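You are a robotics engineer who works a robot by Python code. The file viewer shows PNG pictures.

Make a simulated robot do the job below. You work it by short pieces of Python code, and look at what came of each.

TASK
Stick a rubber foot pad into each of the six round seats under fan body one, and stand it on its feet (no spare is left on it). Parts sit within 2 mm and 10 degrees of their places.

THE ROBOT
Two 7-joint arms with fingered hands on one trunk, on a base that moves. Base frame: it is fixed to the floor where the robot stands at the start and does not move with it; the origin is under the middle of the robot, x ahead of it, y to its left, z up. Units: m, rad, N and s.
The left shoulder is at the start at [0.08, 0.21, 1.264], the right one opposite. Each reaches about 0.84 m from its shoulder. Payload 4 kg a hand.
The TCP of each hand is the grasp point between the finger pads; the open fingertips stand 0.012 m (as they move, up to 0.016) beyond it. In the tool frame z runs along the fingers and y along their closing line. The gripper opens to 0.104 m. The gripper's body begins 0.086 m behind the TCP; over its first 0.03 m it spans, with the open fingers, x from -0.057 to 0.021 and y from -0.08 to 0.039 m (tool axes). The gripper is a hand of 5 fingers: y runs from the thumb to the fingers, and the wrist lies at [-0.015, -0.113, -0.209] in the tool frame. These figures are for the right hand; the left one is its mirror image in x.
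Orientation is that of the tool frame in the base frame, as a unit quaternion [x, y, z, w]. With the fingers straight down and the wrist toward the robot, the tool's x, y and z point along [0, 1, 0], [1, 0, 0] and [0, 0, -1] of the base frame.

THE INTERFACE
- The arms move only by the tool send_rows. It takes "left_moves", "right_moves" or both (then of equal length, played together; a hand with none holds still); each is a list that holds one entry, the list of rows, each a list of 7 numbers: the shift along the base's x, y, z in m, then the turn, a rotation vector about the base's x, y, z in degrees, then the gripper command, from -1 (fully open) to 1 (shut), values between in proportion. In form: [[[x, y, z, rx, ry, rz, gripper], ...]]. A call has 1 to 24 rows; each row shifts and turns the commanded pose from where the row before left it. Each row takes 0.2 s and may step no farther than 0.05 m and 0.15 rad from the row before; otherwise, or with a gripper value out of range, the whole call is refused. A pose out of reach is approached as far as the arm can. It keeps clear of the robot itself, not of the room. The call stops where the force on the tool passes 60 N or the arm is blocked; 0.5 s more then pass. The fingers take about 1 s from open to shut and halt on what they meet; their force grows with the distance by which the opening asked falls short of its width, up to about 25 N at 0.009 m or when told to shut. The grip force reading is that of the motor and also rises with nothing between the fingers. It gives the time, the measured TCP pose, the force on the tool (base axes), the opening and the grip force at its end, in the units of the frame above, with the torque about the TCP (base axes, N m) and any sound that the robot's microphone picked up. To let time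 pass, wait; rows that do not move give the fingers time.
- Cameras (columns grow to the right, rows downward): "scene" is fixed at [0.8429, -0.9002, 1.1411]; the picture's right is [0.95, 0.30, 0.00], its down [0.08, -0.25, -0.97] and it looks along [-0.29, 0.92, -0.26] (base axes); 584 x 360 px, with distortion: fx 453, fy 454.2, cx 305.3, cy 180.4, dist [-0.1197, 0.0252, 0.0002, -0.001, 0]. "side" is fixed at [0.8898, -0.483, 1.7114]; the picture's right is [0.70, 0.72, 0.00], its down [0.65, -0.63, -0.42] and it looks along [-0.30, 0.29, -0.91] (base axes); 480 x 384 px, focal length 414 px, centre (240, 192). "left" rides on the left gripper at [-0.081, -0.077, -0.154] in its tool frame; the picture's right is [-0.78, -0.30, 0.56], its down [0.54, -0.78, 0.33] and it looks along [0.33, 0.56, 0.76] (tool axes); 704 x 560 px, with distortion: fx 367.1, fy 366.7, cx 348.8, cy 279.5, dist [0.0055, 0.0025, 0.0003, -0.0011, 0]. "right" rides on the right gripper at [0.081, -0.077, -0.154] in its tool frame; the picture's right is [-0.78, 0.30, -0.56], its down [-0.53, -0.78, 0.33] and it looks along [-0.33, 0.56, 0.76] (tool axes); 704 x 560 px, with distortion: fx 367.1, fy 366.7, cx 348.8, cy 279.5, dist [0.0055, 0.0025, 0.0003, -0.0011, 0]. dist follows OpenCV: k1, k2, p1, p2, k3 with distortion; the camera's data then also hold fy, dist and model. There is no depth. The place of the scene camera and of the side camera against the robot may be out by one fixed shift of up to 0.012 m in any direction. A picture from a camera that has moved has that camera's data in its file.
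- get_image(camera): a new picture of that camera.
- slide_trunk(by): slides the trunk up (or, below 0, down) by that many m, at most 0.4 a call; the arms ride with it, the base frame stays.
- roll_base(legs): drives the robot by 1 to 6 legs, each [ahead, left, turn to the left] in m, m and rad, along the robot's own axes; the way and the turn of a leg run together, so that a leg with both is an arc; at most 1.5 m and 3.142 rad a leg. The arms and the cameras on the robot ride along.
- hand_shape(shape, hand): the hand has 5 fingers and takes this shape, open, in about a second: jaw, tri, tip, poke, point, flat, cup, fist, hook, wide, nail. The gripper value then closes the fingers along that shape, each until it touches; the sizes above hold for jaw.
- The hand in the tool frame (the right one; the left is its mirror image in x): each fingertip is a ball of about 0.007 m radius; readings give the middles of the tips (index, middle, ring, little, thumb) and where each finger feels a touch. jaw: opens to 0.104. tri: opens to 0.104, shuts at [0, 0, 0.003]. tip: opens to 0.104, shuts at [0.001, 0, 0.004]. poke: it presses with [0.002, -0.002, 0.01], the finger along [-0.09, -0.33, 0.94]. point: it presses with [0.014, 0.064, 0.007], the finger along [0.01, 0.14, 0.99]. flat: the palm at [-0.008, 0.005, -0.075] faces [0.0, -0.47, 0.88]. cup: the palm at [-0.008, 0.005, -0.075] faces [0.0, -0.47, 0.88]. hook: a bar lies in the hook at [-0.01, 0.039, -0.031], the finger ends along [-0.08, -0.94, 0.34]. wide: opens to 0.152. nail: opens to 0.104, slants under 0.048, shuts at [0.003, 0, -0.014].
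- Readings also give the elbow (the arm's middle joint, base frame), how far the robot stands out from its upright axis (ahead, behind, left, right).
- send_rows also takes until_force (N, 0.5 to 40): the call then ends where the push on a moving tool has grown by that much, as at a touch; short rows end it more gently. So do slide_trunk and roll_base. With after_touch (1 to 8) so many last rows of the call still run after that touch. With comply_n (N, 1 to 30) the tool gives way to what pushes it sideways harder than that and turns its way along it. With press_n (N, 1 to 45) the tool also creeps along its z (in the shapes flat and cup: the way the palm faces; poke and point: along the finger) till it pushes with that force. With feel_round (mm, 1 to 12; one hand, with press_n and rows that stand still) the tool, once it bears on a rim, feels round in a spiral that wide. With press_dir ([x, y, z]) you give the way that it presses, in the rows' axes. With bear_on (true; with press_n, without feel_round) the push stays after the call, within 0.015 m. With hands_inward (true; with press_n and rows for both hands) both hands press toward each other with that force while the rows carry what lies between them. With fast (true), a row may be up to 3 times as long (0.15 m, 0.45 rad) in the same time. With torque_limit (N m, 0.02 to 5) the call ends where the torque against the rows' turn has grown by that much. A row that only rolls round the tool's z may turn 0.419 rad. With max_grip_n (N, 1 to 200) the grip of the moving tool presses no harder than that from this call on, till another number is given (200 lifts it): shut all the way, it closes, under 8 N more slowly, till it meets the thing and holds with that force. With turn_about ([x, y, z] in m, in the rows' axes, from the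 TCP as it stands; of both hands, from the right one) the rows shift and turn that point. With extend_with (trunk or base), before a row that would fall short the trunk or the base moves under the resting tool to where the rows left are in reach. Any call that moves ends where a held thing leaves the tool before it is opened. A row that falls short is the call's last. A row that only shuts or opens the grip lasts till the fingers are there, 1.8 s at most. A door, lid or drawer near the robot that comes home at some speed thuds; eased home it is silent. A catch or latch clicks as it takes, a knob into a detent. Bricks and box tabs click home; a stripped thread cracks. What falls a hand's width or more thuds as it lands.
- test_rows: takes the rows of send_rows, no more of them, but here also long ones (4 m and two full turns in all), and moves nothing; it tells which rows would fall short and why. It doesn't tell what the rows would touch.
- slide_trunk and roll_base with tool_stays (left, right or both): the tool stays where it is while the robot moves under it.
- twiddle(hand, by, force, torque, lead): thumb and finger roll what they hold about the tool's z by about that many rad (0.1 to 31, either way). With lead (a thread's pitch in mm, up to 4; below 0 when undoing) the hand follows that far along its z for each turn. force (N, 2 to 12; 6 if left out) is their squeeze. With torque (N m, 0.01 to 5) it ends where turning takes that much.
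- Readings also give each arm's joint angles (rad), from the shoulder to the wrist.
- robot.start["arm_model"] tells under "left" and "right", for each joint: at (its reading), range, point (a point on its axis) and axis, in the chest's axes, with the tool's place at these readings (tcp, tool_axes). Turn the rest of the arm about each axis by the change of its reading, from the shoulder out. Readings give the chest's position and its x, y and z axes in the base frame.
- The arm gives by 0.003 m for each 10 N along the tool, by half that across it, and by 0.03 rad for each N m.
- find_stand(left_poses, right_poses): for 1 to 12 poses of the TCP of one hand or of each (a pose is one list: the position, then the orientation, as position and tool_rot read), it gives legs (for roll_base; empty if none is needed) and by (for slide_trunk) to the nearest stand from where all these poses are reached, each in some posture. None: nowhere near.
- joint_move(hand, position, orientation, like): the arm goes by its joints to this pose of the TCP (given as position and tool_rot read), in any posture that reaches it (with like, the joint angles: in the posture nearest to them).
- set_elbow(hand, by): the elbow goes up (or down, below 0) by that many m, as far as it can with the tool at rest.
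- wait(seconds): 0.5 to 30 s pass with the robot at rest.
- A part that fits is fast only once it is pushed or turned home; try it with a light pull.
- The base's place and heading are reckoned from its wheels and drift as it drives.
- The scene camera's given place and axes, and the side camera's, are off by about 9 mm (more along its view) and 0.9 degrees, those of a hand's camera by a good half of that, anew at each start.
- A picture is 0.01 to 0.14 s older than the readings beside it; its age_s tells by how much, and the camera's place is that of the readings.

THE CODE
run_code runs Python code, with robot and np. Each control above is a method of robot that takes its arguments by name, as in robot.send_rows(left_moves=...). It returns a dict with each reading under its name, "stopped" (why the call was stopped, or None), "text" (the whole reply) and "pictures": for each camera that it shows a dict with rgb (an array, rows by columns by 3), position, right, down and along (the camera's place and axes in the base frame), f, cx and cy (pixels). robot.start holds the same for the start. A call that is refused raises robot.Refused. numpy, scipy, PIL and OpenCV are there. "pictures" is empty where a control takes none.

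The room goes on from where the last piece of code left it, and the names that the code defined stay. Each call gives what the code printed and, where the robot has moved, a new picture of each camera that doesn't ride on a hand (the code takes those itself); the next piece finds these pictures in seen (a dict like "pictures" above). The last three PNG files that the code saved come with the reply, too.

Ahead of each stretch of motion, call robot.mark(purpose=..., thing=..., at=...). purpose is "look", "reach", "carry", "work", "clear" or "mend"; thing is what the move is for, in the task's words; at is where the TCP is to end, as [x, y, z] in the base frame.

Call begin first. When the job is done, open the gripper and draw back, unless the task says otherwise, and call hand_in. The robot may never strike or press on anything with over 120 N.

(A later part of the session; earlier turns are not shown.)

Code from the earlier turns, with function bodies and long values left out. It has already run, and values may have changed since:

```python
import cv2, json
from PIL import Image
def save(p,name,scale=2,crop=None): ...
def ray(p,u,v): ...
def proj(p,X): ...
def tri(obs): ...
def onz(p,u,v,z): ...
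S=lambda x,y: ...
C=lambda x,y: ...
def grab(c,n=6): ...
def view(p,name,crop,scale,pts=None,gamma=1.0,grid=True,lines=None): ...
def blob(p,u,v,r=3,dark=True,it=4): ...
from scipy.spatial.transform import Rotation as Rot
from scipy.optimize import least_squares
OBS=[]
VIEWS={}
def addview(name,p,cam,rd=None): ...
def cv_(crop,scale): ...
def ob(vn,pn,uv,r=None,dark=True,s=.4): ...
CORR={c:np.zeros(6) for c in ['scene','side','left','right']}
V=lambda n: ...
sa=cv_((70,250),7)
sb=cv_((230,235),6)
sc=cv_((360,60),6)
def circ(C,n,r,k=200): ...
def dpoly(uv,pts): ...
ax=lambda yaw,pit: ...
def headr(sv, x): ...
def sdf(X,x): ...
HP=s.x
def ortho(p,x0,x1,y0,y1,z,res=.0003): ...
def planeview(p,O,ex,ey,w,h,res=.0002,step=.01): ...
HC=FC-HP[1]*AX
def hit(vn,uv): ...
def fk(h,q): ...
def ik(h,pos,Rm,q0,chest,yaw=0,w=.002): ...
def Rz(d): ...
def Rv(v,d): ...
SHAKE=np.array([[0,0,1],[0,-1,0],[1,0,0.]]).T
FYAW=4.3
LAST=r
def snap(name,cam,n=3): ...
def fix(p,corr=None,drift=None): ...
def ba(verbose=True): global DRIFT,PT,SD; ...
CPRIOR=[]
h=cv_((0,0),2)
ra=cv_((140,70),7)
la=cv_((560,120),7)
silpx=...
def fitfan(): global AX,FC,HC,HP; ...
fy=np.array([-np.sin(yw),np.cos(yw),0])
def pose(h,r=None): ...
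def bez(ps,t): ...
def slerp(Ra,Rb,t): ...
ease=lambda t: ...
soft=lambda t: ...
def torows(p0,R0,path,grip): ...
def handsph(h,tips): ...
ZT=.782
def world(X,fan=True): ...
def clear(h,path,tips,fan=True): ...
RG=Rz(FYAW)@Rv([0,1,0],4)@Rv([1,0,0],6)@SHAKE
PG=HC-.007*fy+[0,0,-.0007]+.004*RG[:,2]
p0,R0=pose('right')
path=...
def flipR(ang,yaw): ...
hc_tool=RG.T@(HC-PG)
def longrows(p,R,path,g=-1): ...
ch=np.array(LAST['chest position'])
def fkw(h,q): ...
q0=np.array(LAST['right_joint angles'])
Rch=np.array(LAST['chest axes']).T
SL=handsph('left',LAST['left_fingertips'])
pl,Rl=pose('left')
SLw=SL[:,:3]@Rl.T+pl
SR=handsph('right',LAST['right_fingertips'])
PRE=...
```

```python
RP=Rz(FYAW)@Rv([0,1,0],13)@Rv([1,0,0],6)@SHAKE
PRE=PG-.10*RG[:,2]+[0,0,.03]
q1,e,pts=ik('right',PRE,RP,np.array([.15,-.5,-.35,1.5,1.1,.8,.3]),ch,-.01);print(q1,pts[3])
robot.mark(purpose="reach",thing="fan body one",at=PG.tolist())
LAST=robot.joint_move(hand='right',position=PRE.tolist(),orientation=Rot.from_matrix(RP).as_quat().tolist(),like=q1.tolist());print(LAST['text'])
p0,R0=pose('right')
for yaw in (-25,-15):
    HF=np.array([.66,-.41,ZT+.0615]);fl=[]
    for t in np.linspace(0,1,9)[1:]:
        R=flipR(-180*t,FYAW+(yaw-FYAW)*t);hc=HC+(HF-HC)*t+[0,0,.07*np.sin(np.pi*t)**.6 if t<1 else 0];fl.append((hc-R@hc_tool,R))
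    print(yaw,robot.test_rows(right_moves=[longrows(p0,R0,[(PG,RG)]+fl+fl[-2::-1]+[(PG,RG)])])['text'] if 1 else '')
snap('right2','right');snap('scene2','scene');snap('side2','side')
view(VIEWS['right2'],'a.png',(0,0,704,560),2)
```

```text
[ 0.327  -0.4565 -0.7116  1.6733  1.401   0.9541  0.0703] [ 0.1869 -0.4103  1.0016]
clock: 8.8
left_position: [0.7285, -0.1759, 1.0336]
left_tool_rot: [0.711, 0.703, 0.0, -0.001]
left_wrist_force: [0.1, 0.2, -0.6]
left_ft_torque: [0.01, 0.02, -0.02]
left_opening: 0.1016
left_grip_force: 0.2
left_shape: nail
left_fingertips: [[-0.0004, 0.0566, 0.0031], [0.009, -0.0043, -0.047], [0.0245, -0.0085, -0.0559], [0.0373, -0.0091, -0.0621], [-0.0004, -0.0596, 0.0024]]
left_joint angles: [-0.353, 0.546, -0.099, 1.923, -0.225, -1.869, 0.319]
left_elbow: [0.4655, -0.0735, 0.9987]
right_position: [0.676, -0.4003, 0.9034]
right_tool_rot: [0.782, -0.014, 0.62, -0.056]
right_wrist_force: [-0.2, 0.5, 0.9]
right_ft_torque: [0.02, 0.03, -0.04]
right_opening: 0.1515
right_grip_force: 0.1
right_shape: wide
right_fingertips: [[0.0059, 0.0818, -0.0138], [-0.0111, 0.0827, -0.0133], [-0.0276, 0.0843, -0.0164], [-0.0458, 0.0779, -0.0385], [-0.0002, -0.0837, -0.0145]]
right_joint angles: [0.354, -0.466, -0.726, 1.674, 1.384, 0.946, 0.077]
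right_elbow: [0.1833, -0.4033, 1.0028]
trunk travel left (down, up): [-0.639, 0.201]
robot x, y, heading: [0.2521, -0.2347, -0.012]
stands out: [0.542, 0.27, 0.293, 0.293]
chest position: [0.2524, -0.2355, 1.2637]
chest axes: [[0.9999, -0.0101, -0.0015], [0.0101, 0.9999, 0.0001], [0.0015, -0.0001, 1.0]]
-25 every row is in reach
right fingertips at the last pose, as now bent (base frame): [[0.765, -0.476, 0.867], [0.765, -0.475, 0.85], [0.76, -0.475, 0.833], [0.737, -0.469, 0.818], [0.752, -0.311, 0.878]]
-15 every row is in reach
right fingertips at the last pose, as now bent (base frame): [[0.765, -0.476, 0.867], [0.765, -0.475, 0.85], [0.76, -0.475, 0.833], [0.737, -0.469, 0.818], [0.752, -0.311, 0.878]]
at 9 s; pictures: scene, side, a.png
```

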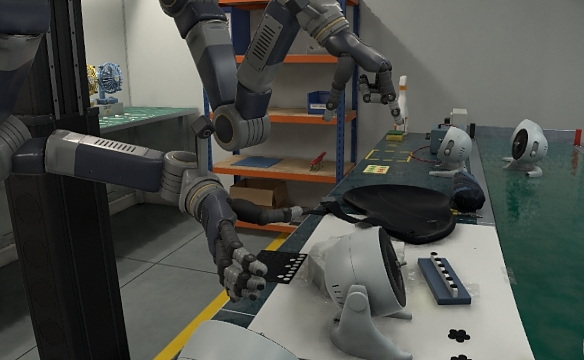

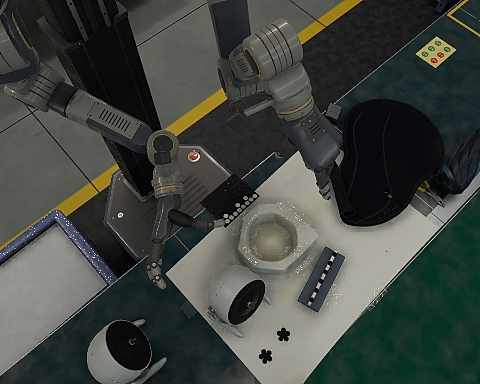

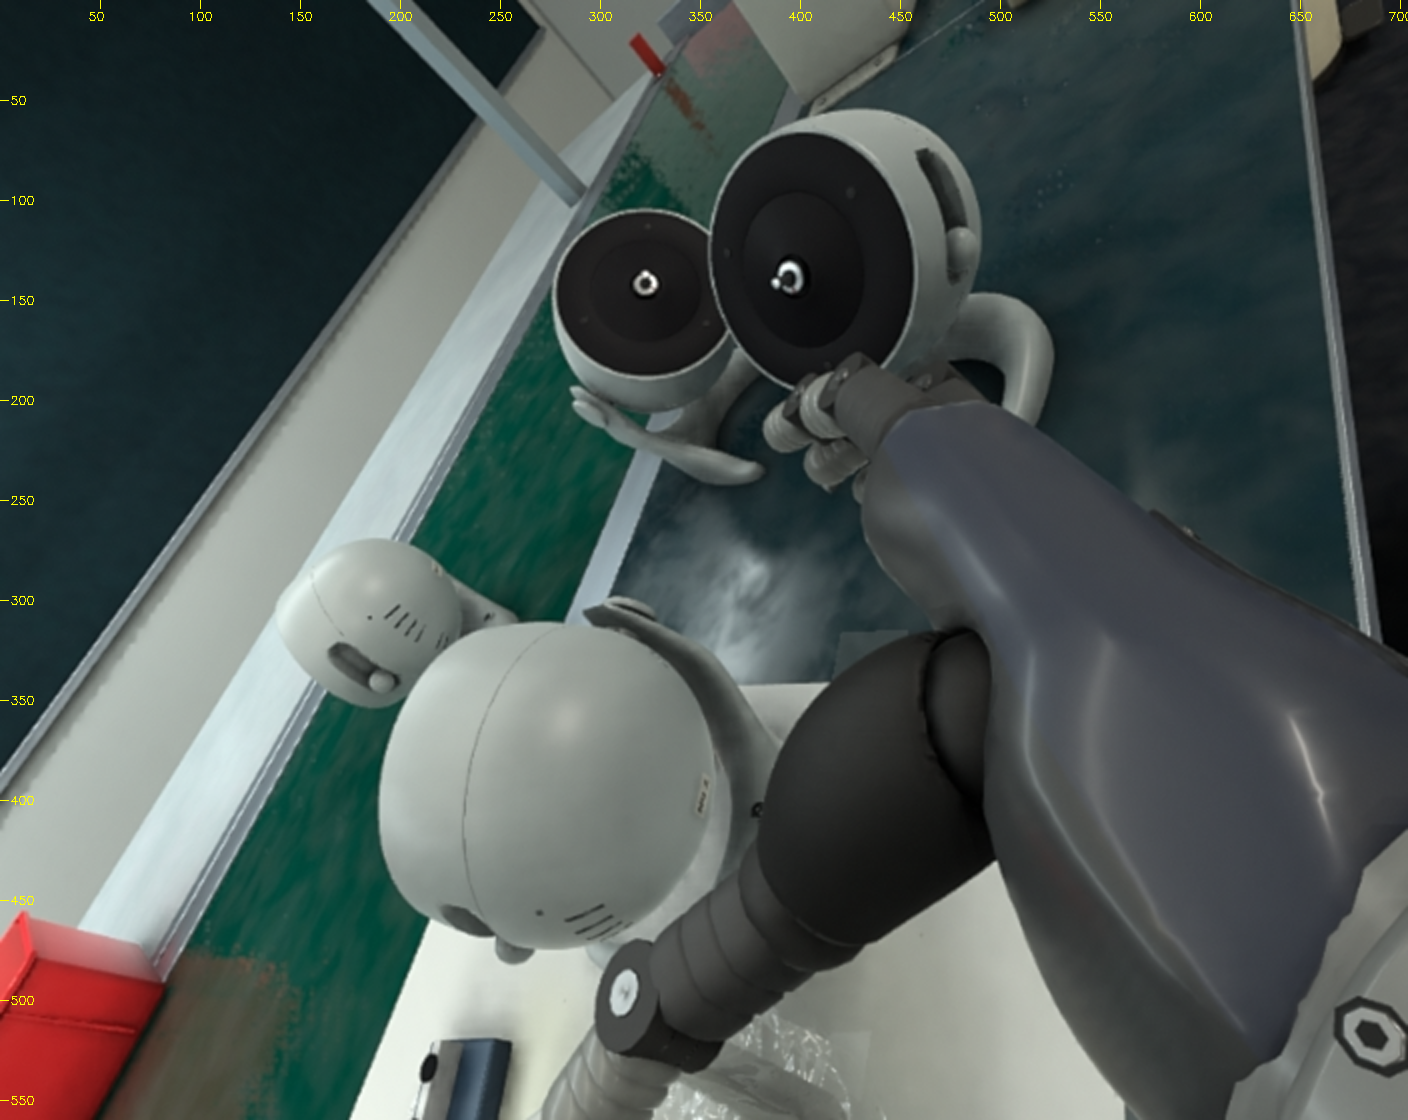

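```python
ob('right2','p5',h(429,1068),7);ob('right2','hole',h(759,809),s=.8);ob('right2','shaft2',h(775,283),s=.6);ob('right2','b2',h(507,1039),s=1.2)
OBS[:]=[o for o in OBS if not(o[0]=='left1' and o[1]=='b2')]
ob('left1','b2',cv_((400,205),10)(1195,293),s=.5)
ba()
silpx['right2']=[h(*q) for q in [(470,629),(540,621),(410,668),(385,740),(379,800),(400,880),(560,949),(640,920),(700,840),(715,770),(690,690),(640,645)]]
fitfan()
KN,e=tri([(V('left1'),*la(358,872)),(V('right0'),*sc(277,460)),(V('right1'),*ra(232,340)),(V('right2'),*h(514,945))]);print('knob',KN,e,KN-HC)
CAP,e=tri([(V('right1'),*ra(992,898)),(V('scene0'),*sb(763,401))]);print('cap',CAP,e,CAP-HC)
def tipsw(hd,r=None):
    r=r or LAST;p,R=pose(hd,r);return np.array(r[hd+'_fingertips'])@R.T+p
T=np.r_[tipsw('right'),tipsw('left')]
view(V('scene2'),'a.png',(200,190,320,310),9,pts=T,gamma=.7);view(V('side2'),'b.png',(130,170,350,300),6,pts=T,gamma=.7)
print(PT['m0'],PT['d0'],PT['p0'])
```

```text
scene [-3.0759  9.0658  3.0484] [-0.2755  1.0526  0.5265]
side [-3.6164  5.8526  7.4507] [-0.6068 -0.1646 -0.086 ]
left [-2.9861 -0.9136 -0.1174] [-0.0471 -0.4356 -0.5158]
right [ 1.2886  1.0173 -0.6866] [-0.2945 -0.1609 -0.1599]
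drift [ 0.0011 -0.0058 -0.0011]
left0 rms 0.19 []
left1 rms 0.23 []
right0 rms 0.2 []
right1 rms 0.13 []
right2 rms 1.67 [('b2', array([-4.7, -0.2]))]
scene0 rms 0.21 []
side0 rms 0.21 []
[ 0.7991 -0.3834  0.8829  0.0777  0.3914  0.0504] [ 4.4534 22.4228]
[0.0546 0.0325 0.0549 0.0536] [ 1.6  1.2 -0.1  0.3  0.3 -0.   1.2 -0.5 -0.6  0.1 -0.6 -1.5 -1.2 -0.7
 -0.1 -0.1  0.7 -0.5 -0.7 -1.  -0.7 -2.2 -0.8 -0.3  0.6  0.7  1.   0.7
  2.1  2.9  0.4  0.6 -0.8 -1.4  0.4 -0.9 -1.8 -0.9 -0.4  0.   0.   0.4
  0.3  0.   0.8  1.   1.3 -0.1 -0.3 -1.1 -0.2 -0.3 -0.5 -0.3 -1.5 -1.3
 -0.3 -0.7  0.   0.  -0.1  0.7  1.2  1.8  3.3  1.1  0.1 -1.6 -0.1 -0.3
 -1.5 -0.3  0.3  0. ]
HC [ 0.7692 -0.3857  0.8705]
knob [ 0.7749 -0.3309  0.8628] [0.0011, 0.0006, 0.0006, 0.0001] [ 0.0057  0.0549 -0.0077]
cap [ 0.7677 -0.454   0.8687] [0.0001, 0.0001] [-0.0015 -0.0683 -0.0018]
[ 0.6155 -0.4582  0.7862] [ 0.6205 -0.1807  0.7858] [ 0.8511 -0.1615  0.8091]
at 9 s; pictures: a.png, b.png
```

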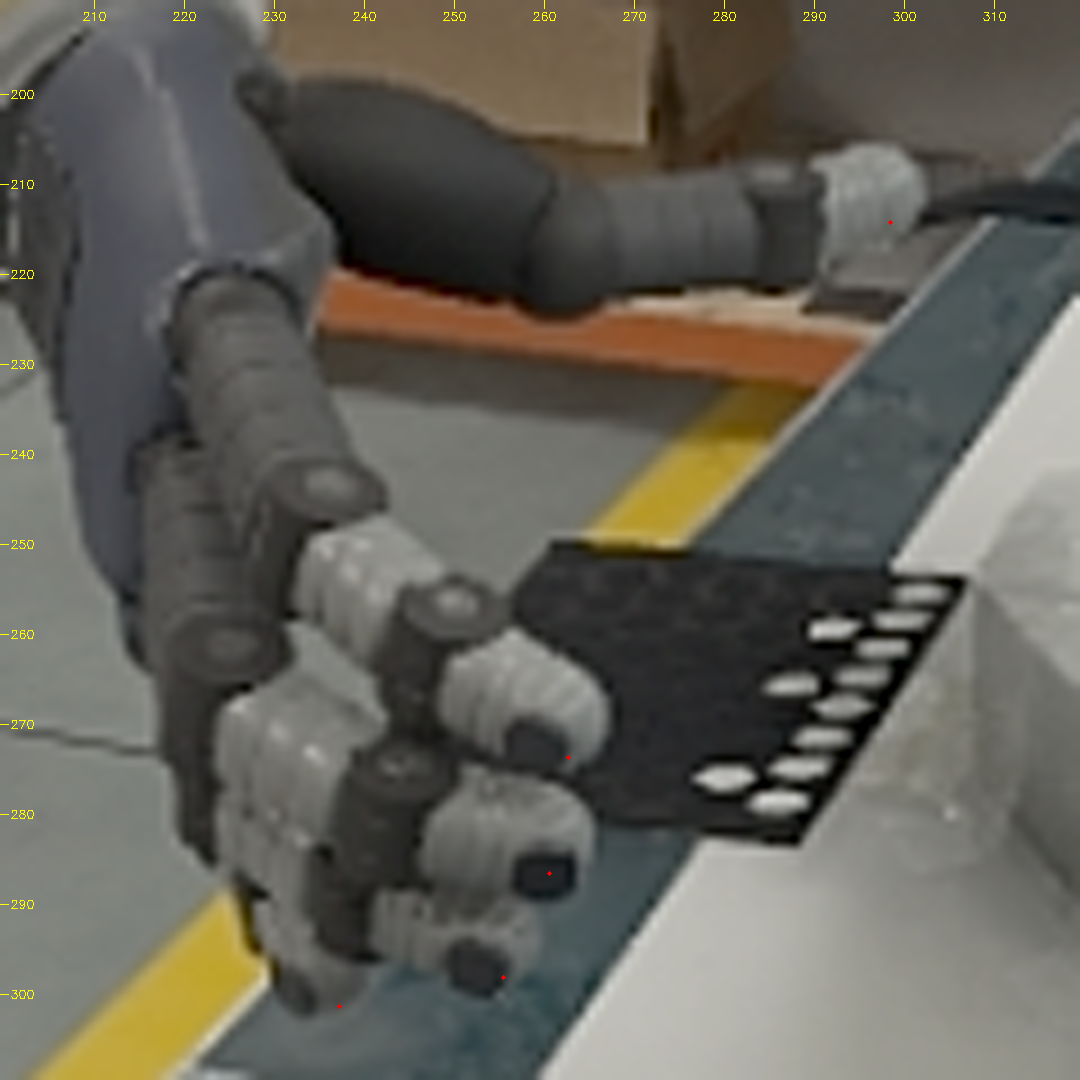

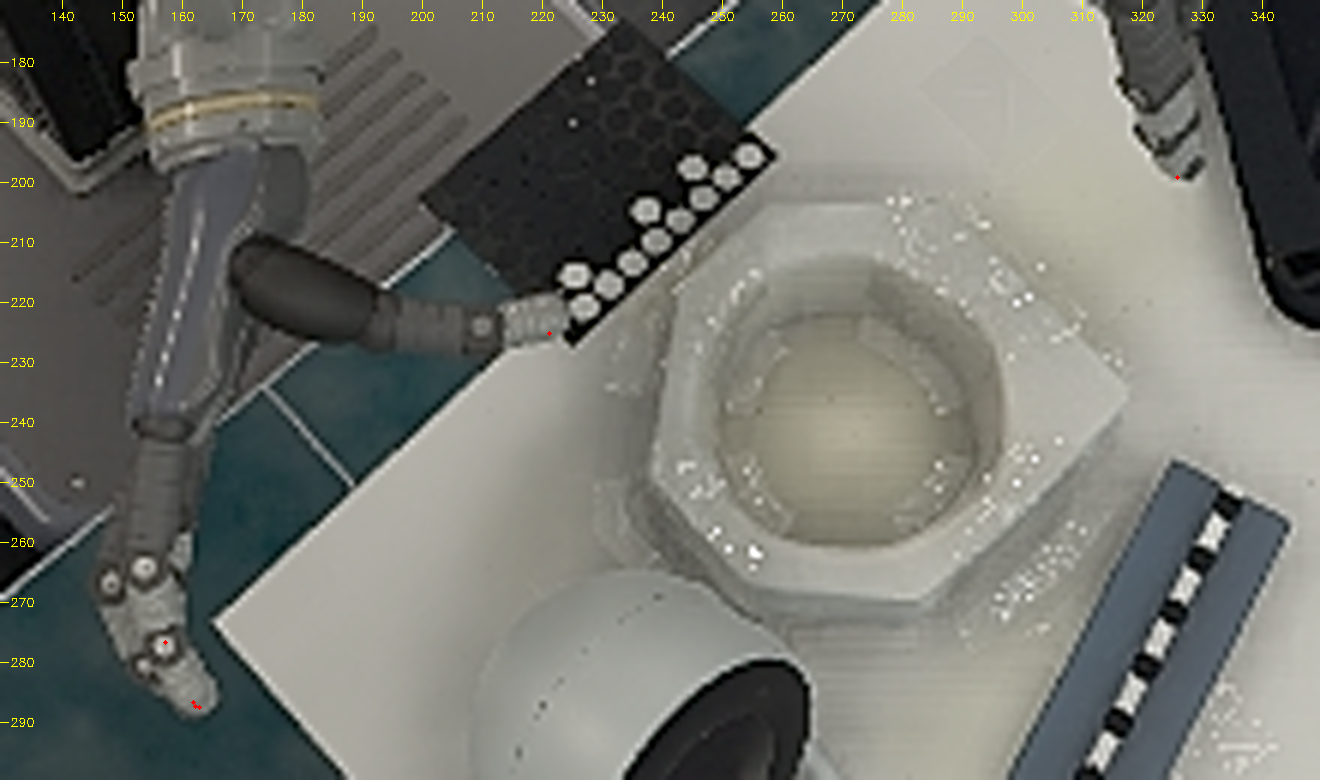

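```python
OBS[:]=[o for o in OBS if not(o[0]=='right2' and o[1]=='b2')]
KNOWN=[]
a2=cv_((200,190),9);b2=cv_((130,170),6)
for i,q in {0:(552,712),1:(540,835),2:(488,935),4:(882,187)}.items():KNOWN.append(('scene2',T[i].copy(),np.array(a2(*q)),.9))
for i,q in {0:(197,695),4:(548,313),5:(1180,160)}.items():KNOWN.append(('side2',T[i].copy(),np.array(b2(*q)),.7))
CPRIOR[:]=[lambda cr:np.concatenate([(proj(fix(VIEWS[v],cr[VIEWS[v]['cam']]),X)[0]-uv)/s for v,X,uv,s in KNOWN])]
ba();print(CPRIOR[0](CORR).round(1))
fitfan()
KN,e=tri([(V('left1'),*la(358,872)),(V('right0'),*sc(277,460)),(V('right1'),*ra(232,340)),(V('right2'),*h(514,945))]);print('knob',KN,e,KN-HC)
CAP,e=tri([(V('right1'),*ra(992,898)),(V('scene0'),*sb(763,401))]);print('cap',CAP,e,CAP-HC)
for n in ['d0','p0','p5','hole','shaft','m0','f0','b0']:print(n,PT[n],SD[n])
```

```text
scene [-1.1198 13.7851  0.4758] [-0.2539  1.0263  0.469 ]
side [-4.7968 10.7602  8.7025] [-0.599  -0.0929 -0.1602]
left [-0.3752 -2.9386  3.3616] [-0.0688 -0.4051 -0.5818]
right [2.3744 1.3334 4.045 ] [-0.284  -0.1753 -0.2289]
drift [ 0.0005 -0.0056 -0.0015]
left0 rms 0.2 []
left1 rms 0.2 []
right0 rms 0.2 []
right1 rms 0.12 []
right2 rms 0.11 []
scene0 rms 0.21 []
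side0 rms 0.22 []
[ 0.3  0.5 -0.5 -0.4  0.1  0.1 -0.4  0.7 -0.6 -0.9  0.2  1.4 -0.4  0.3]
[ 0.8019 -0.3859  0.8792  0.0782  0.3922  0.0504] [ 4.4818 22.4711]
[0.0547 0.0326 0.0548 0.0537] [ 1.6  1.3 -0.   0.3  0.3 -0.   1.2 -0.5 -0.8  0.1 -0.7 -1.5 -1.2 -0.6
 -0.  -0.   0.7 -0.5 -0.7 -1.  -0.6 -2.1 -0.8 -0.1  0.7  0.8  1.1  0.6
  2.   2.9  0.3  0.5 -0.8 -1.4  0.2 -0.8 -1.7 -0.8 -0.2  0.1  0.1  0.4
  0.3 -0.   0.7  0.9  1.1 -0.1 -0.4 -1.1 -0.1 -0.2 -0.5 -0.3 -1.3 -1.1
 -0.2 -0.6  0.1  0.1  0.1  0.9  1.   1.6  3.3  1.2  0.1 -1.5  0.1 -0.2
 -1.4 -0.4  0.2 -0.2]
HC [ 0.7719 -0.3883  0.8667]
knob [ 0.7777 -0.3332  0.8591] [0.0011, 0.0005, 0.0006, 0.0] [ 0.0059  0.0551 -0.0076]
cap [ 0.7706 -0.4566  0.865 ] [0.0, 0.0] [-0.0012 -0.0683 -0.0017]
d0 [ 0.6231 -0.183   0.7819] [0.001  0.0011 0.001 ]
p0 [ 0.8538 -0.1636  0.8053] [0.0011 0.0012 0.001 ]
p5 [ 0.8845 -0.2747  0.8053] [0.001  0.0008 0.001 ]
hole [ 0.736  -0.4008  0.8009] [0.0008 0.0006 0.001 ]
shaft [ 0.8172 -0.3852  0.8849] [0.0008 0.0007 0.0008]
m0 [ 0.6183 -0.4609  0.7823] [0.0008 0.0007 0.0025]
f0 [ 0.8918 -0.3653  0.7813] [0.0011 0.0008 0.0014]
b0 [ 0.8273 -0.1594  0.7912] [0.0012 0.0013 0.0011]
at 9 s; pictures: none, as the robot has not moved
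```

```python
ZT=.7808
PG=HC-.007*fy+[0,0,-.0007]+.004*RG[:,2];print(PG)
p0,R0=pose('right');N=7
path=[(bez([p0,PG-.055*RG[:,2]+[0,0,.002],PG],soft(t)),slerp(R0,RG,min(1,soft(t)*1.3))) for t in np.arange(1,N+1)/N]
print(clear('right',path,LAST['right_fingertips']))
LAST=robot.send_rows(right_moves=[torows(p0,R0,path,-1)])
def brief(hd,r=None):
    r=r or LAST;print('t',r['clock'],'stop',r['stopped'],{k[len(hd)+1:]:v for k,v in r.items() if k.startswith(hd) and not any(s in k for s in('shape','elbow'))},{k:v for k,v in r.items() if 'sound' in k or 'heard' in k})
brief('right');print(Rot.from_matrix(RG).as_quat())
snap('right3','right');snap('scene3','scene');snap('side3','side')
view(VIEWS['right3'],'a.png',(100,150,560,560),2.6);view(V('scene3'),'b.png',(280,210,430,360),7,gamma=.8);view(V('side3'),'c.png',(170,220,300,350),7,gamma=.8)
```

```text
[ 0.7764 -0.395   0.8657]
{'bench': (0.0271, 6, 23), 'nest': (0.0349, 6, 39), 'fan2': (0.086, 1, 5), 'sheet': (0.0456, 6, 42), 'head': (0.0065, 6, 27)}
t 11.3 stop None {'position': [0.7751, -0.394, 0.8667], 'tool_rot': [0.732, -0.007, 0.679, -0.06], 'wrist_force': [-0.2, 0.7, 0.3], 'ft_torque': [-0.04, -0.02, 0.0], 'opening': 0.1516, 'grip_force': 0.1, 'fingertips': [[0.0059, 0.0818, -0.0138], [-0.0111, 0.0827, -0.0133], [-0.0276, 0.0843, -0.0164], [-0.0458, 0.0779, -0.0385], [0.0004, -0.0838, -0.0154]], 'touch': [None, None, None, None, [-0.0004, -0.0455, -0.0383]], 'joint angles': [0.368, 0.03, -0.998, 1.199, 1.567, 1.164, 0.377], "joints allow a turn about the tool's z of": [1.222, -4.538]} {}
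[ 0.7313 -0.0108  0.6792 -0.0612]
at 11 s; pictures: scene, side, a.png, b.png, c.png
```

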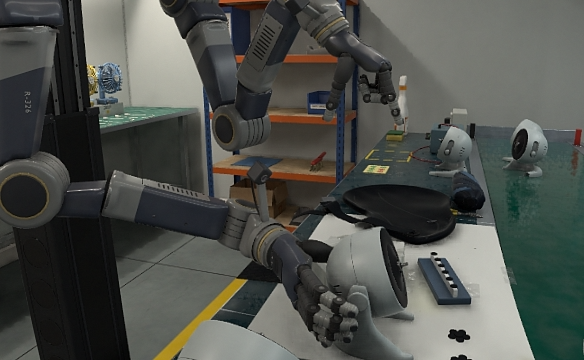

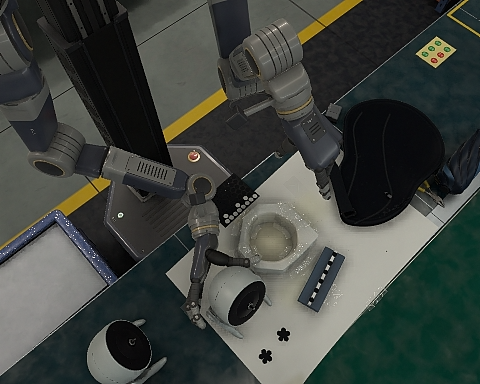

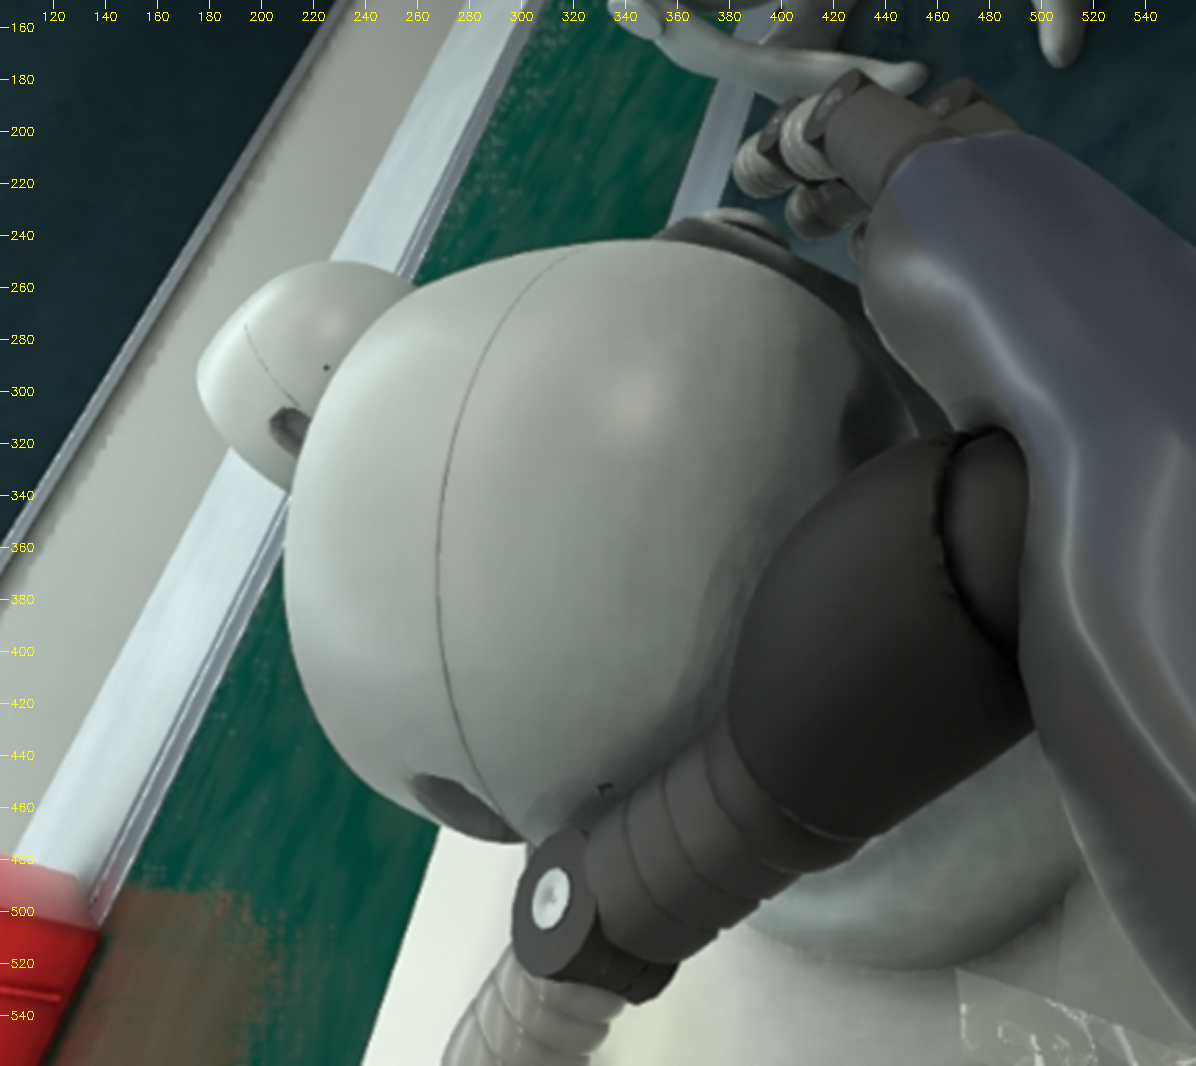

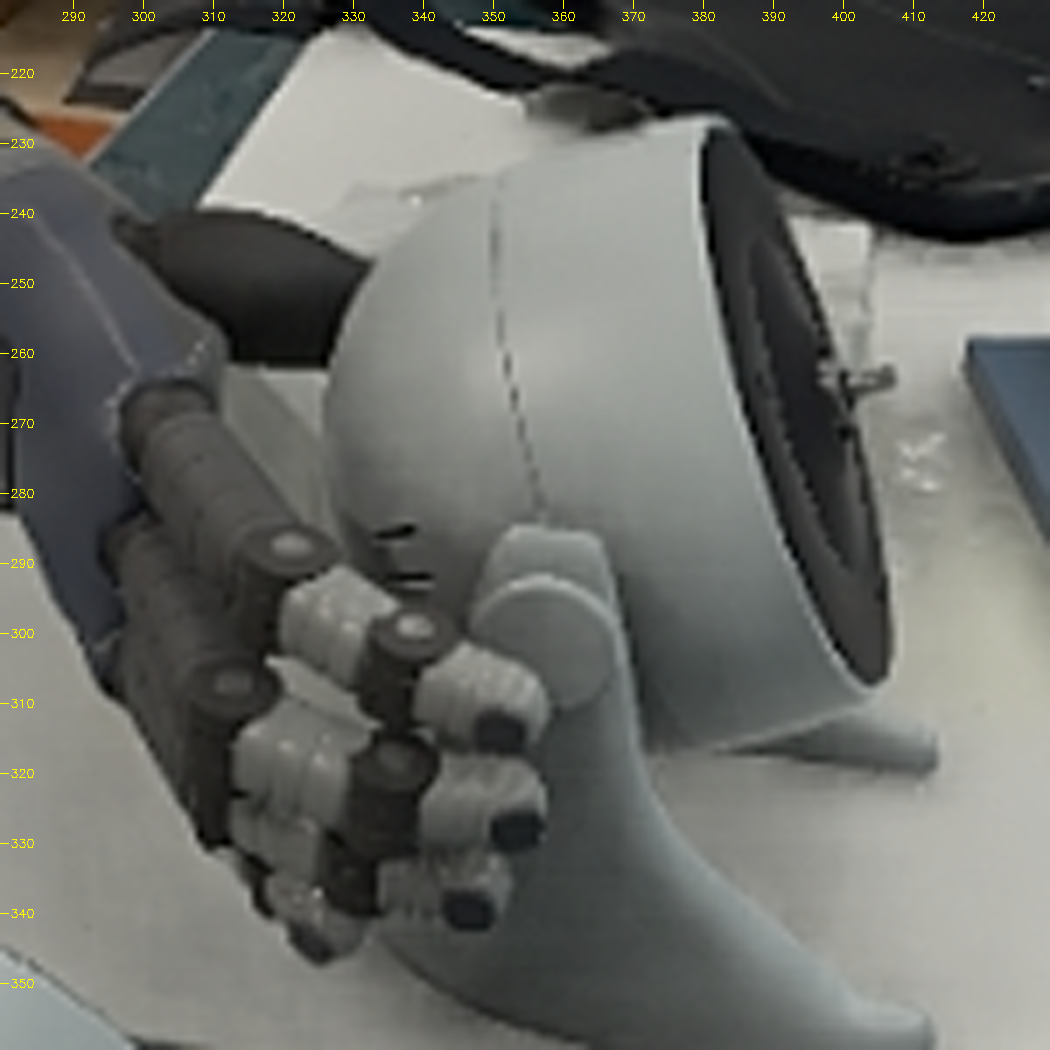

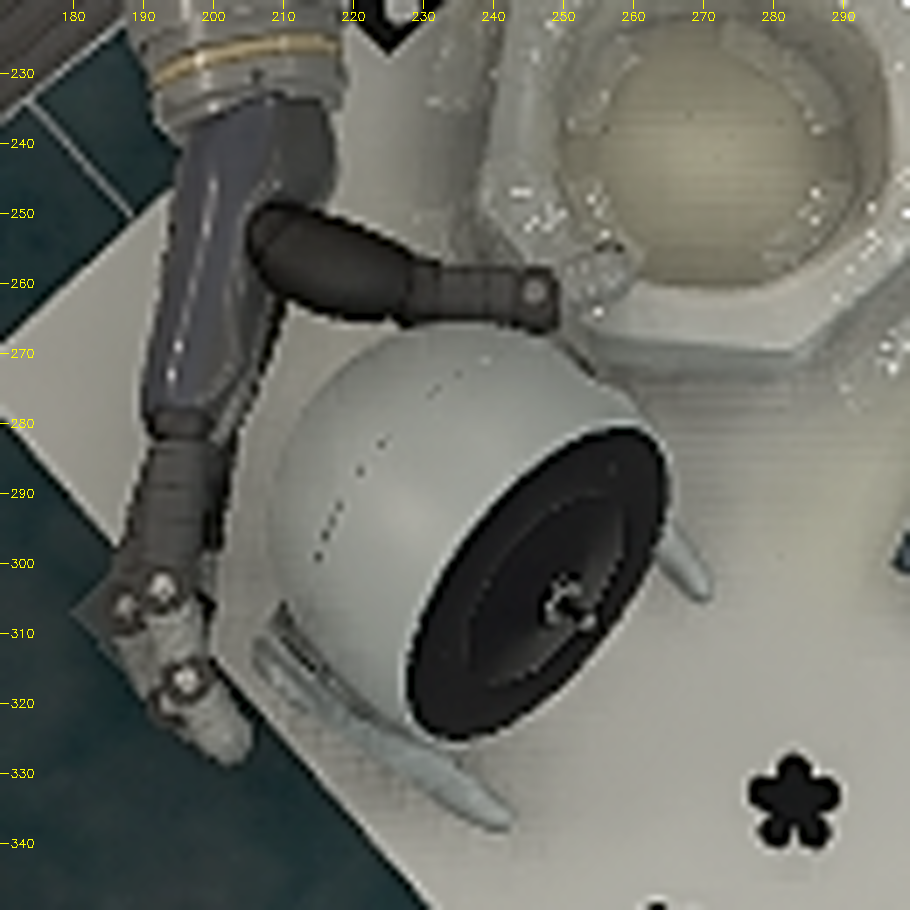

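```python
p0,R0=pose('right')
hc=HC+[.002,-.001,0]
p1=hc+Rz(3)@(p0-hc)+.006*fy+[.0005,0,-.0007];R1=Rz(3)@R0
path=[(p0+(p1-p0)*t,slerp(R0,R1,t)) for t in (.5,1,1,1,1,1)]
LAST=robot.send_rows(right_moves=[torows(p0,R0,path,[-1,-1,-.8,-.65,-.5,1])]);brief('right')
snap('right4','right');snap('scene4','scene');snap('side4','side')
view(VIEWS['right4'],'a.png',(100,150,560,560),2.6);view(V('scene4'),'b.png',(280,210,430,360),7,gamma=.8);view(V('side4'),'c.png',(170,220,300,350),7,gamma=.8)
```

```text
t 14.1 stop None {'position': [0.7742, -0.3876, 0.8654], 'tool_rot': [0.731, 0.012, 0.678, -0.075], 'wrist_force': [0.3, -0.5, 0.2], 'mean force': [-0.34, -0.59, -0.18], 'ft_torque': [-0.12, -0.04, 0.0], 'opening': 0.1247, 'grip_force': 25.1, 'fingertips': [[0.006, 0.0634, -0.0022], [-0.0106, 0.0671, -0.0015], [-0.028, 0.069, -0.0057], [-0.0434, 0.0625, -0.0215], [0.0023, -0.0605, -0.0017]], 'touch': [[0.0062, 0.0591, -0.0052], [-0.0115, 0.0622, -0.0029], [-0.0275, 0.0632, -0.005], [-0.0421, 0.0556, -0.0241], [0.0026, -0.0556, -0.0095]], 'joint angles': [0.4, -0.016, -0.969, 1.218, 1.487, 1.075, 0.386], "joints allow a turn about the tool's z of": [1.222, -4.538]} {}
at 14 s; pictures: scene, side, a.png, b.png, c.png
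```

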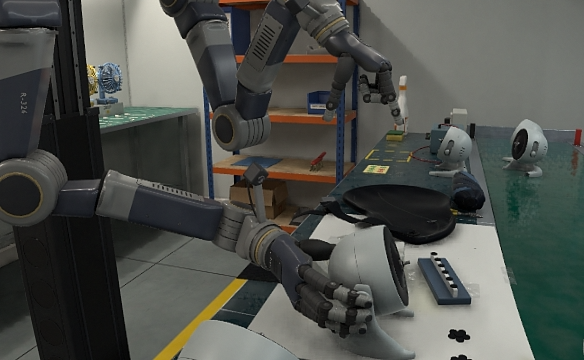

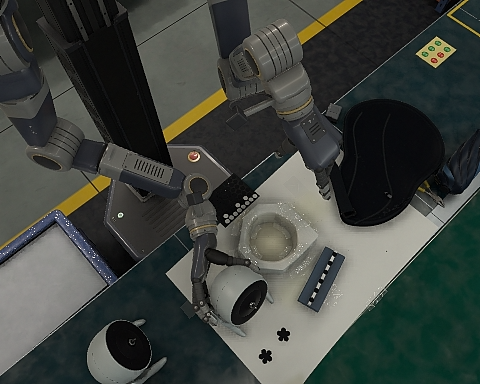

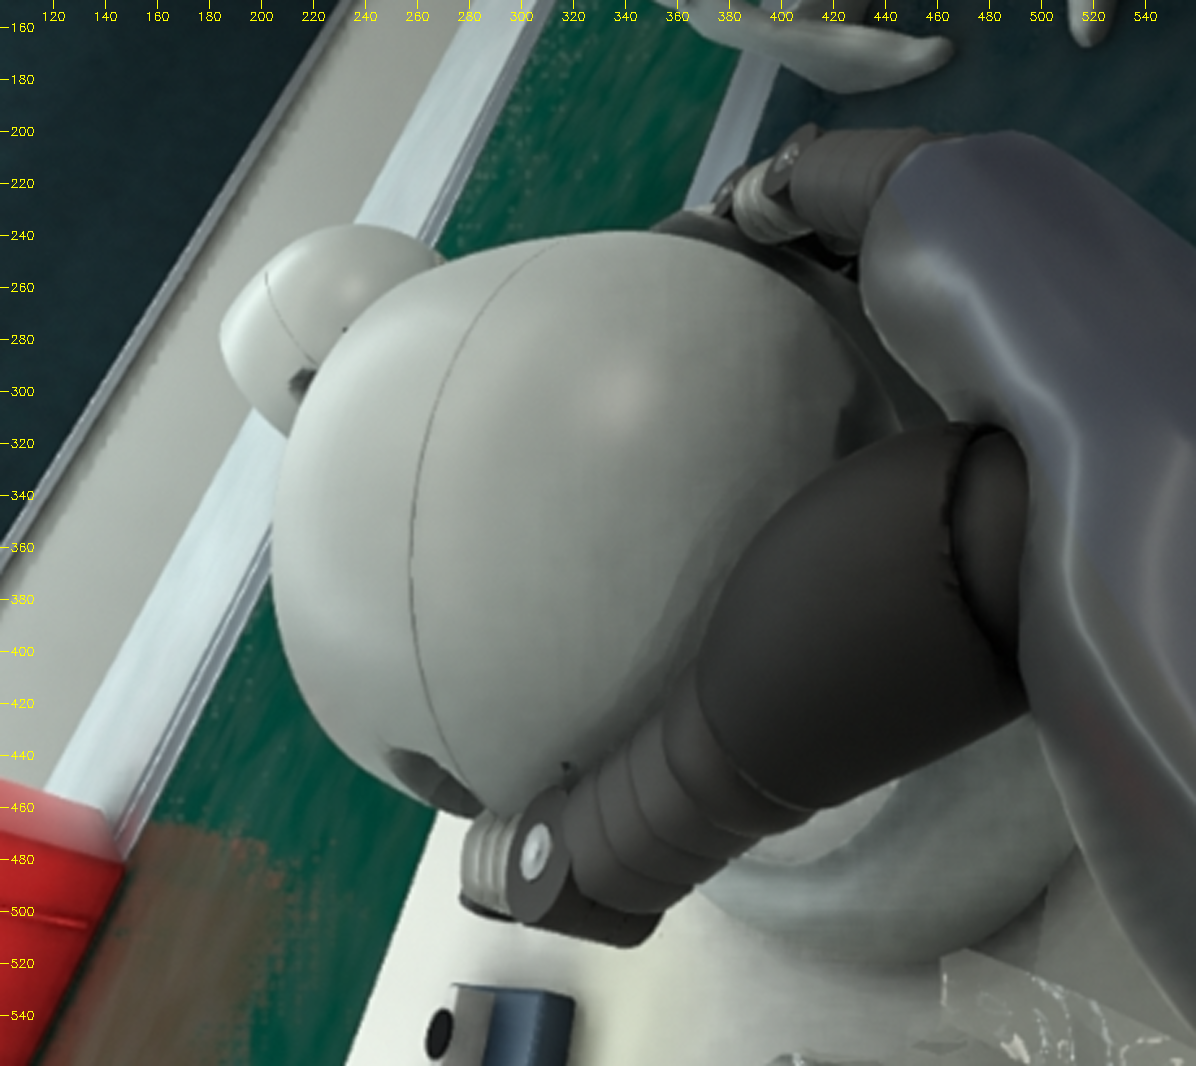

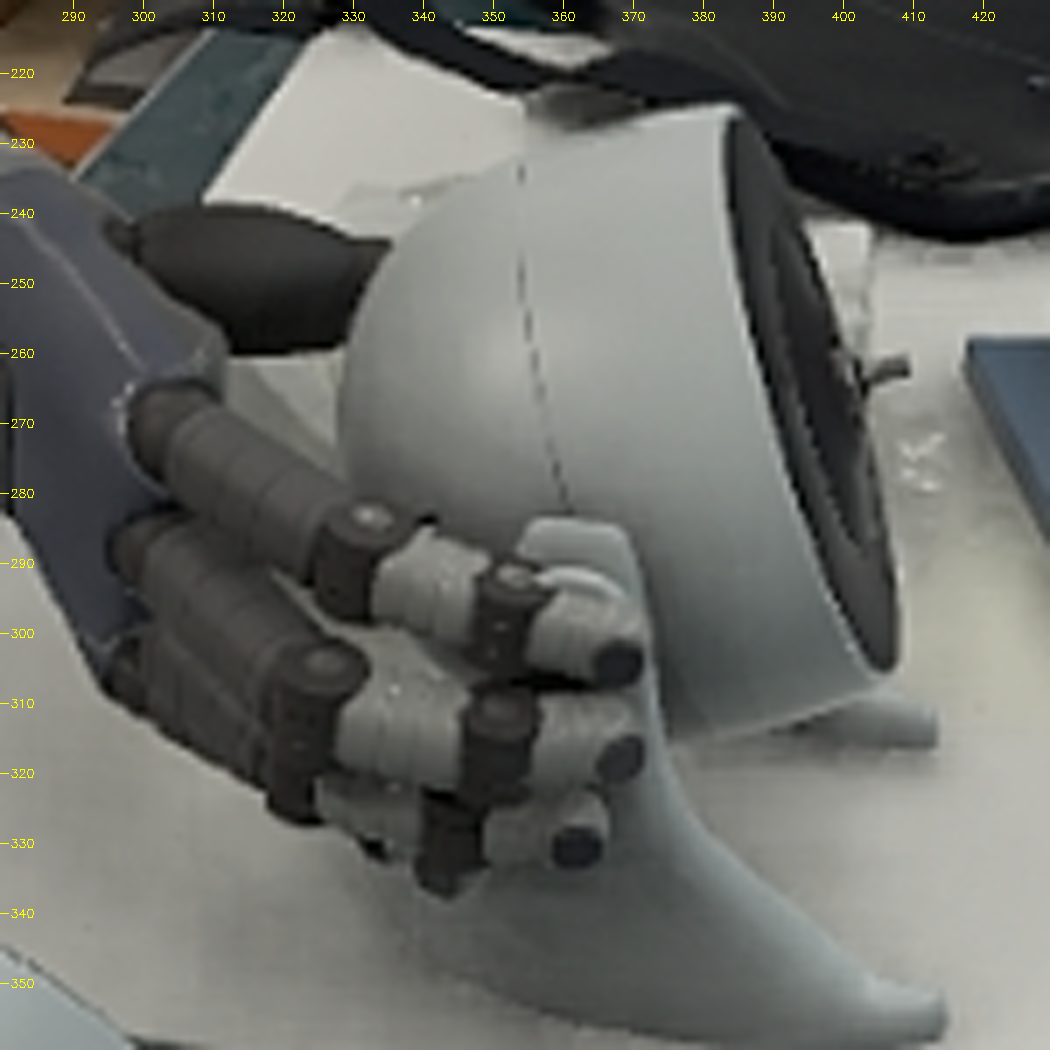

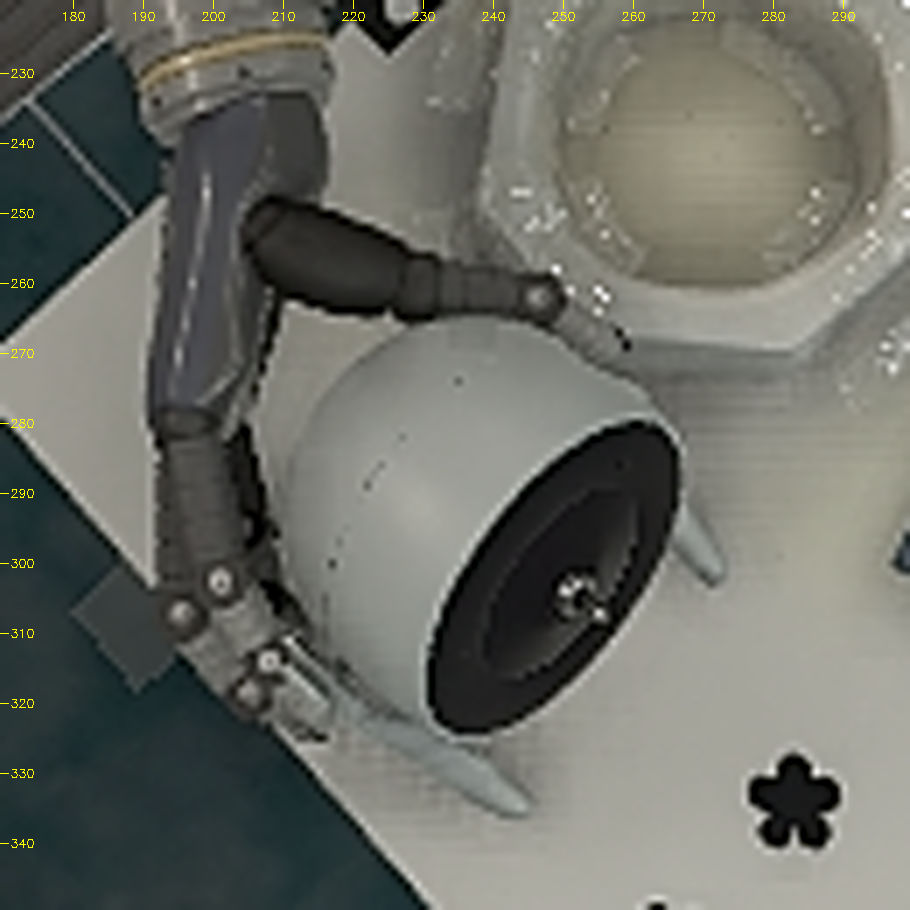

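```python
def darkoutline(p,seed,box,thr=None,up=6):
    x0,y0,x1,y1=box;g=p['rgb'][y0:y1,x0:x1].astype(np.float32).mean(2);g=cv2.resize(g,None,fx=up,fy=up,interpolation=cv2.INTER_CUBIC)
    m=(g<(thr or 75)).astype(np.uint8);n,lab=cv2.connectedComponents(m);l=lab[int((seed[1]-y0+.5)*up),int((seed[0]-x0+.5)*up)]
    cs,_=cv2.findContours((lab==l).astype(np.uint8),cv2.RETR_EXTERNAL,cv2.CHAIN_APPROX_NONE);c_=max(cs,key=len)[:,0,:]
    return (c_+.5)/up-.5+[x0,y0]
b4=cv_((280,210),7);c4=cv_((170,220),7)
f4={'side4':darkoutline(VIEWS['side4'],c4(470,680),(215,270,280,335))[::20],'scene4':[b4(*q) for q in [(735,117),(724,150),(730,240),(752,360),(782,470),(818,570),(850,640),(885,670),(899,630),(890,530),(865,420),(828,300),(790,200),(758,135)]]}
s=least_squares(lambda x:np.concatenate([dpoly(proj(V(v),circ(x[:3],ax(x[3],x[4]),x[5])),f4[v]) for v in f4]),[.80,-.38,.88,0,.38,.05],x_scale=.01);print(s.x,np.degrees(s.x[3:5]))
HC4=s.x[:3]-HP[1]*ax(*s.x[3:5]);print('HC4',HC4,'was',HC)
print('toes now',tri([(V('side4'),*c4(522,808)),(V('scene4'),*b4(941,1015))])[0],tri([(V('side4'),*c4(717,578)),(V('scene4'),*b4(933,728))])[0])
TOE0=[tri([(V('side0'),*sa(1208,603)),(V('scene0'),*sb(1090,732))])[0],tri([(V('side0'),*sa(1403,375)),(V('scene0'),*sb(1088,490))])[0]];print('toes were',TOE0)
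```

```text
[ 0.8055 -0.3829  0.8798  0.067   0.3681  0.0502] [ 3.8403 21.091 ]
HC4 [ 0.7752 -0.385   0.8681] was [ 0.7719 -0.3883  0.8667]
toes now [ 0.8369 -0.4255  0.7844] [ 0.83   -0.3352  0.7863]
toes were [array([ 0.8344, -0.4294,  0.7838]), array([ 0.8281, -0.3395,  0.7842])]
at 14 s; pictures: none, as the robot has not moved
```

```python
p0,R0=pose('right')
RF0=Rz(4.0)@Rv([0,1,0],1.3)@Rv([1,0,0],.8)
hc_tool=R0.T@(HC4-p0);R_fan_tool=RF0.T@R0   # tool axes in the fan frame
tt=np.linspace(np.radians(45),np.radians(315),30)
FANP=np.r_[np.c_[.008+.062*np.cos(tt),.062*np.sin(tt),np.full(30,-.086)],[[.062,.046,-.084],[.062,-.046,-.084],[0,-.069,.018]],circ([.03,0,.0125],ax(0,.39),.054,30),circ([0,0,0],[1,0,0],.055,20)]
def fanpose(hc,roll,yaw):
    Rf=Rz(yaw)@Rv([1,0,0],roll) if roll else Rz(yaw);R=Rf@R_fan_tool;return np.array(hc)-R@hc_tool,R
def fanclear(path):
    out={}
    for i,(p,R) in enumerate(path):
        X=FANP@(R@R_fan_tool.T).T+p+R@hc_tool
        for k,v in world(X,False).items():
            if k not in out or v.min()<out[k][0]:out[k]=(round(float(v.min()),4),i)
    return out
HF=np.array([.66,-.415,ZT+.0622]);YF=-24
N=24;path=[]
lift=[(p0+[-.001,0,.008],R0),(p0+[-.004,-.001,.025],slerp(R0,fanpose(HC4,0,4)[1],.7))]
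N=30
for t in np.arange(1,N+1)/N:
    u=np.interp(t,[0,.08,.16,.86,.93,1],[0,.03,.105,.92,.975,1])
    hc=bez([HC4+[-.004,-.001,.025],HC4+[-.02,-.01,.13],HF+[.0,0,.15],HF+[0,0,.015]],t)
    path.append(fanpose(hc,-180*u,4+(YF-4)*u))
full=lift+path
print(clear('right',full,LAST['right_fingertips'],False));print(fanclear(path))
rows=torows(p0,R0,full,1);print(len(rows),np.linalg.norm(np.array(rows)[:,3:6],axis=1).round(1))
print(robot.test_rows(right_moves=[longrows(p0,R0,full[1::2],1)])['text'])
```

```text
{'bench': (0.0212, 25, 44), 'nest': (0.0417, 0, 39), 'fan2': (0.0976, 8, 23), 'sheet': (0.0464, 22, 44)}
{'bench': (0.0148, 29), 'nest': (0.0187, 0), 'fan2': (0.0612, 18), 'sheet': (0.1049, 29)}
32 [0.  1.1 2.5 2.3 4.3 5.7 6.  7.1 7.1 7.1 7.1 7.1 7.1 7.1 7.1 7.1 7.1 7.1
 7.1 7.1 7.1 7.1 7.1 7.1 7.1 7.1 7.1 6.6 4.8 4.5 2.2 2.2]
every row is in reach
right fingertips at the last pose, as now bent (base frame): [[0.689, -0.356, 0.861], [0.689, -0.354, 0.878], [0.685, -0.353, 0.895], [0.666, -0.351, 0.908], [0.633, -0.467, 0.854]]
at 14 s; pictures: scene, side
```

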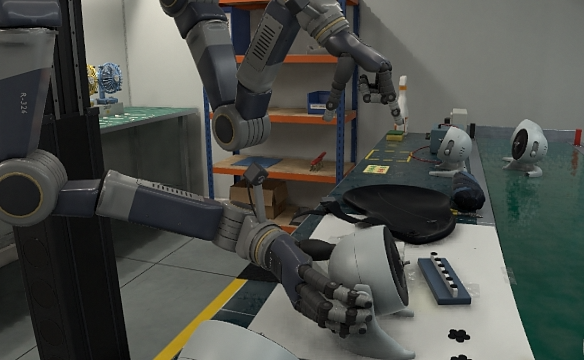

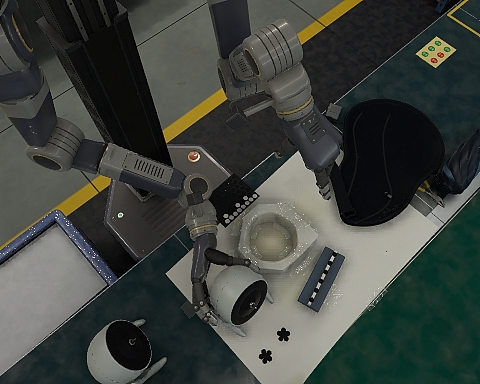

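```python
robot.mark(purpose="carry",thing="fan body one",at=full[-1][0].tolist())
LAST=robot.send_rows(right_moves=[rows[:8]]);brief('right')
p,R=pose('right');print('err',p-full[7][0],np.degrees(Rot.from_matrix(R@full[7][1].T).as_rotvec()))
snap('right5','right',1)
A=VIEWS['right4']['rgb'][150:560,100:560];B=VIEWS['right5']['rgb'][150:560,100:560]
Image.fromarray(cv2.resize(np.hstack([A,B]),None,fx=1.7,fy=1.7)).save('a.png')
```

```text
t 16.1 stop None {'position': [0.755, -0.3982, 0.9425], 'tool_rot': [0.716, 0.151, 0.669, 0.125], 'wrist_force': [0.0, -0.3, -3.5], 'ft_torque': [0.03, -0.03, 0.02], 'opening': 0.1178, 'grip_force': 24.8, 'fingertips': [[0.0052, 0.0636, -0.0012], [-0.0116, 0.0663, -0.0011], [-0.028, 0.069, -0.0057], [-0.044, 0.061, -0.0227], [0.0018, -0.0612, 0.0]], 'touch': [[0.0053, 0.0581, -0.0166], [-0.0115, 0.0619, -0.0023], [-0.0279, 0.0629, -0.0052], [-0.0428, 0.0557, -0.022], [0.0013, -0.0564, -0.0091]], 'joint angles': [0.4, -0.117, -0.885, 1.349, 1.141, 1.162, 0.049], "joints allow a turn about the tool's z of": [1.745, -3.84]} {}
err [ 0.0026 -0.0022  0.001 ] [ 0.3066  0.2722 -0.0612]
at 16 s; pictures: scene, side, a.png
```

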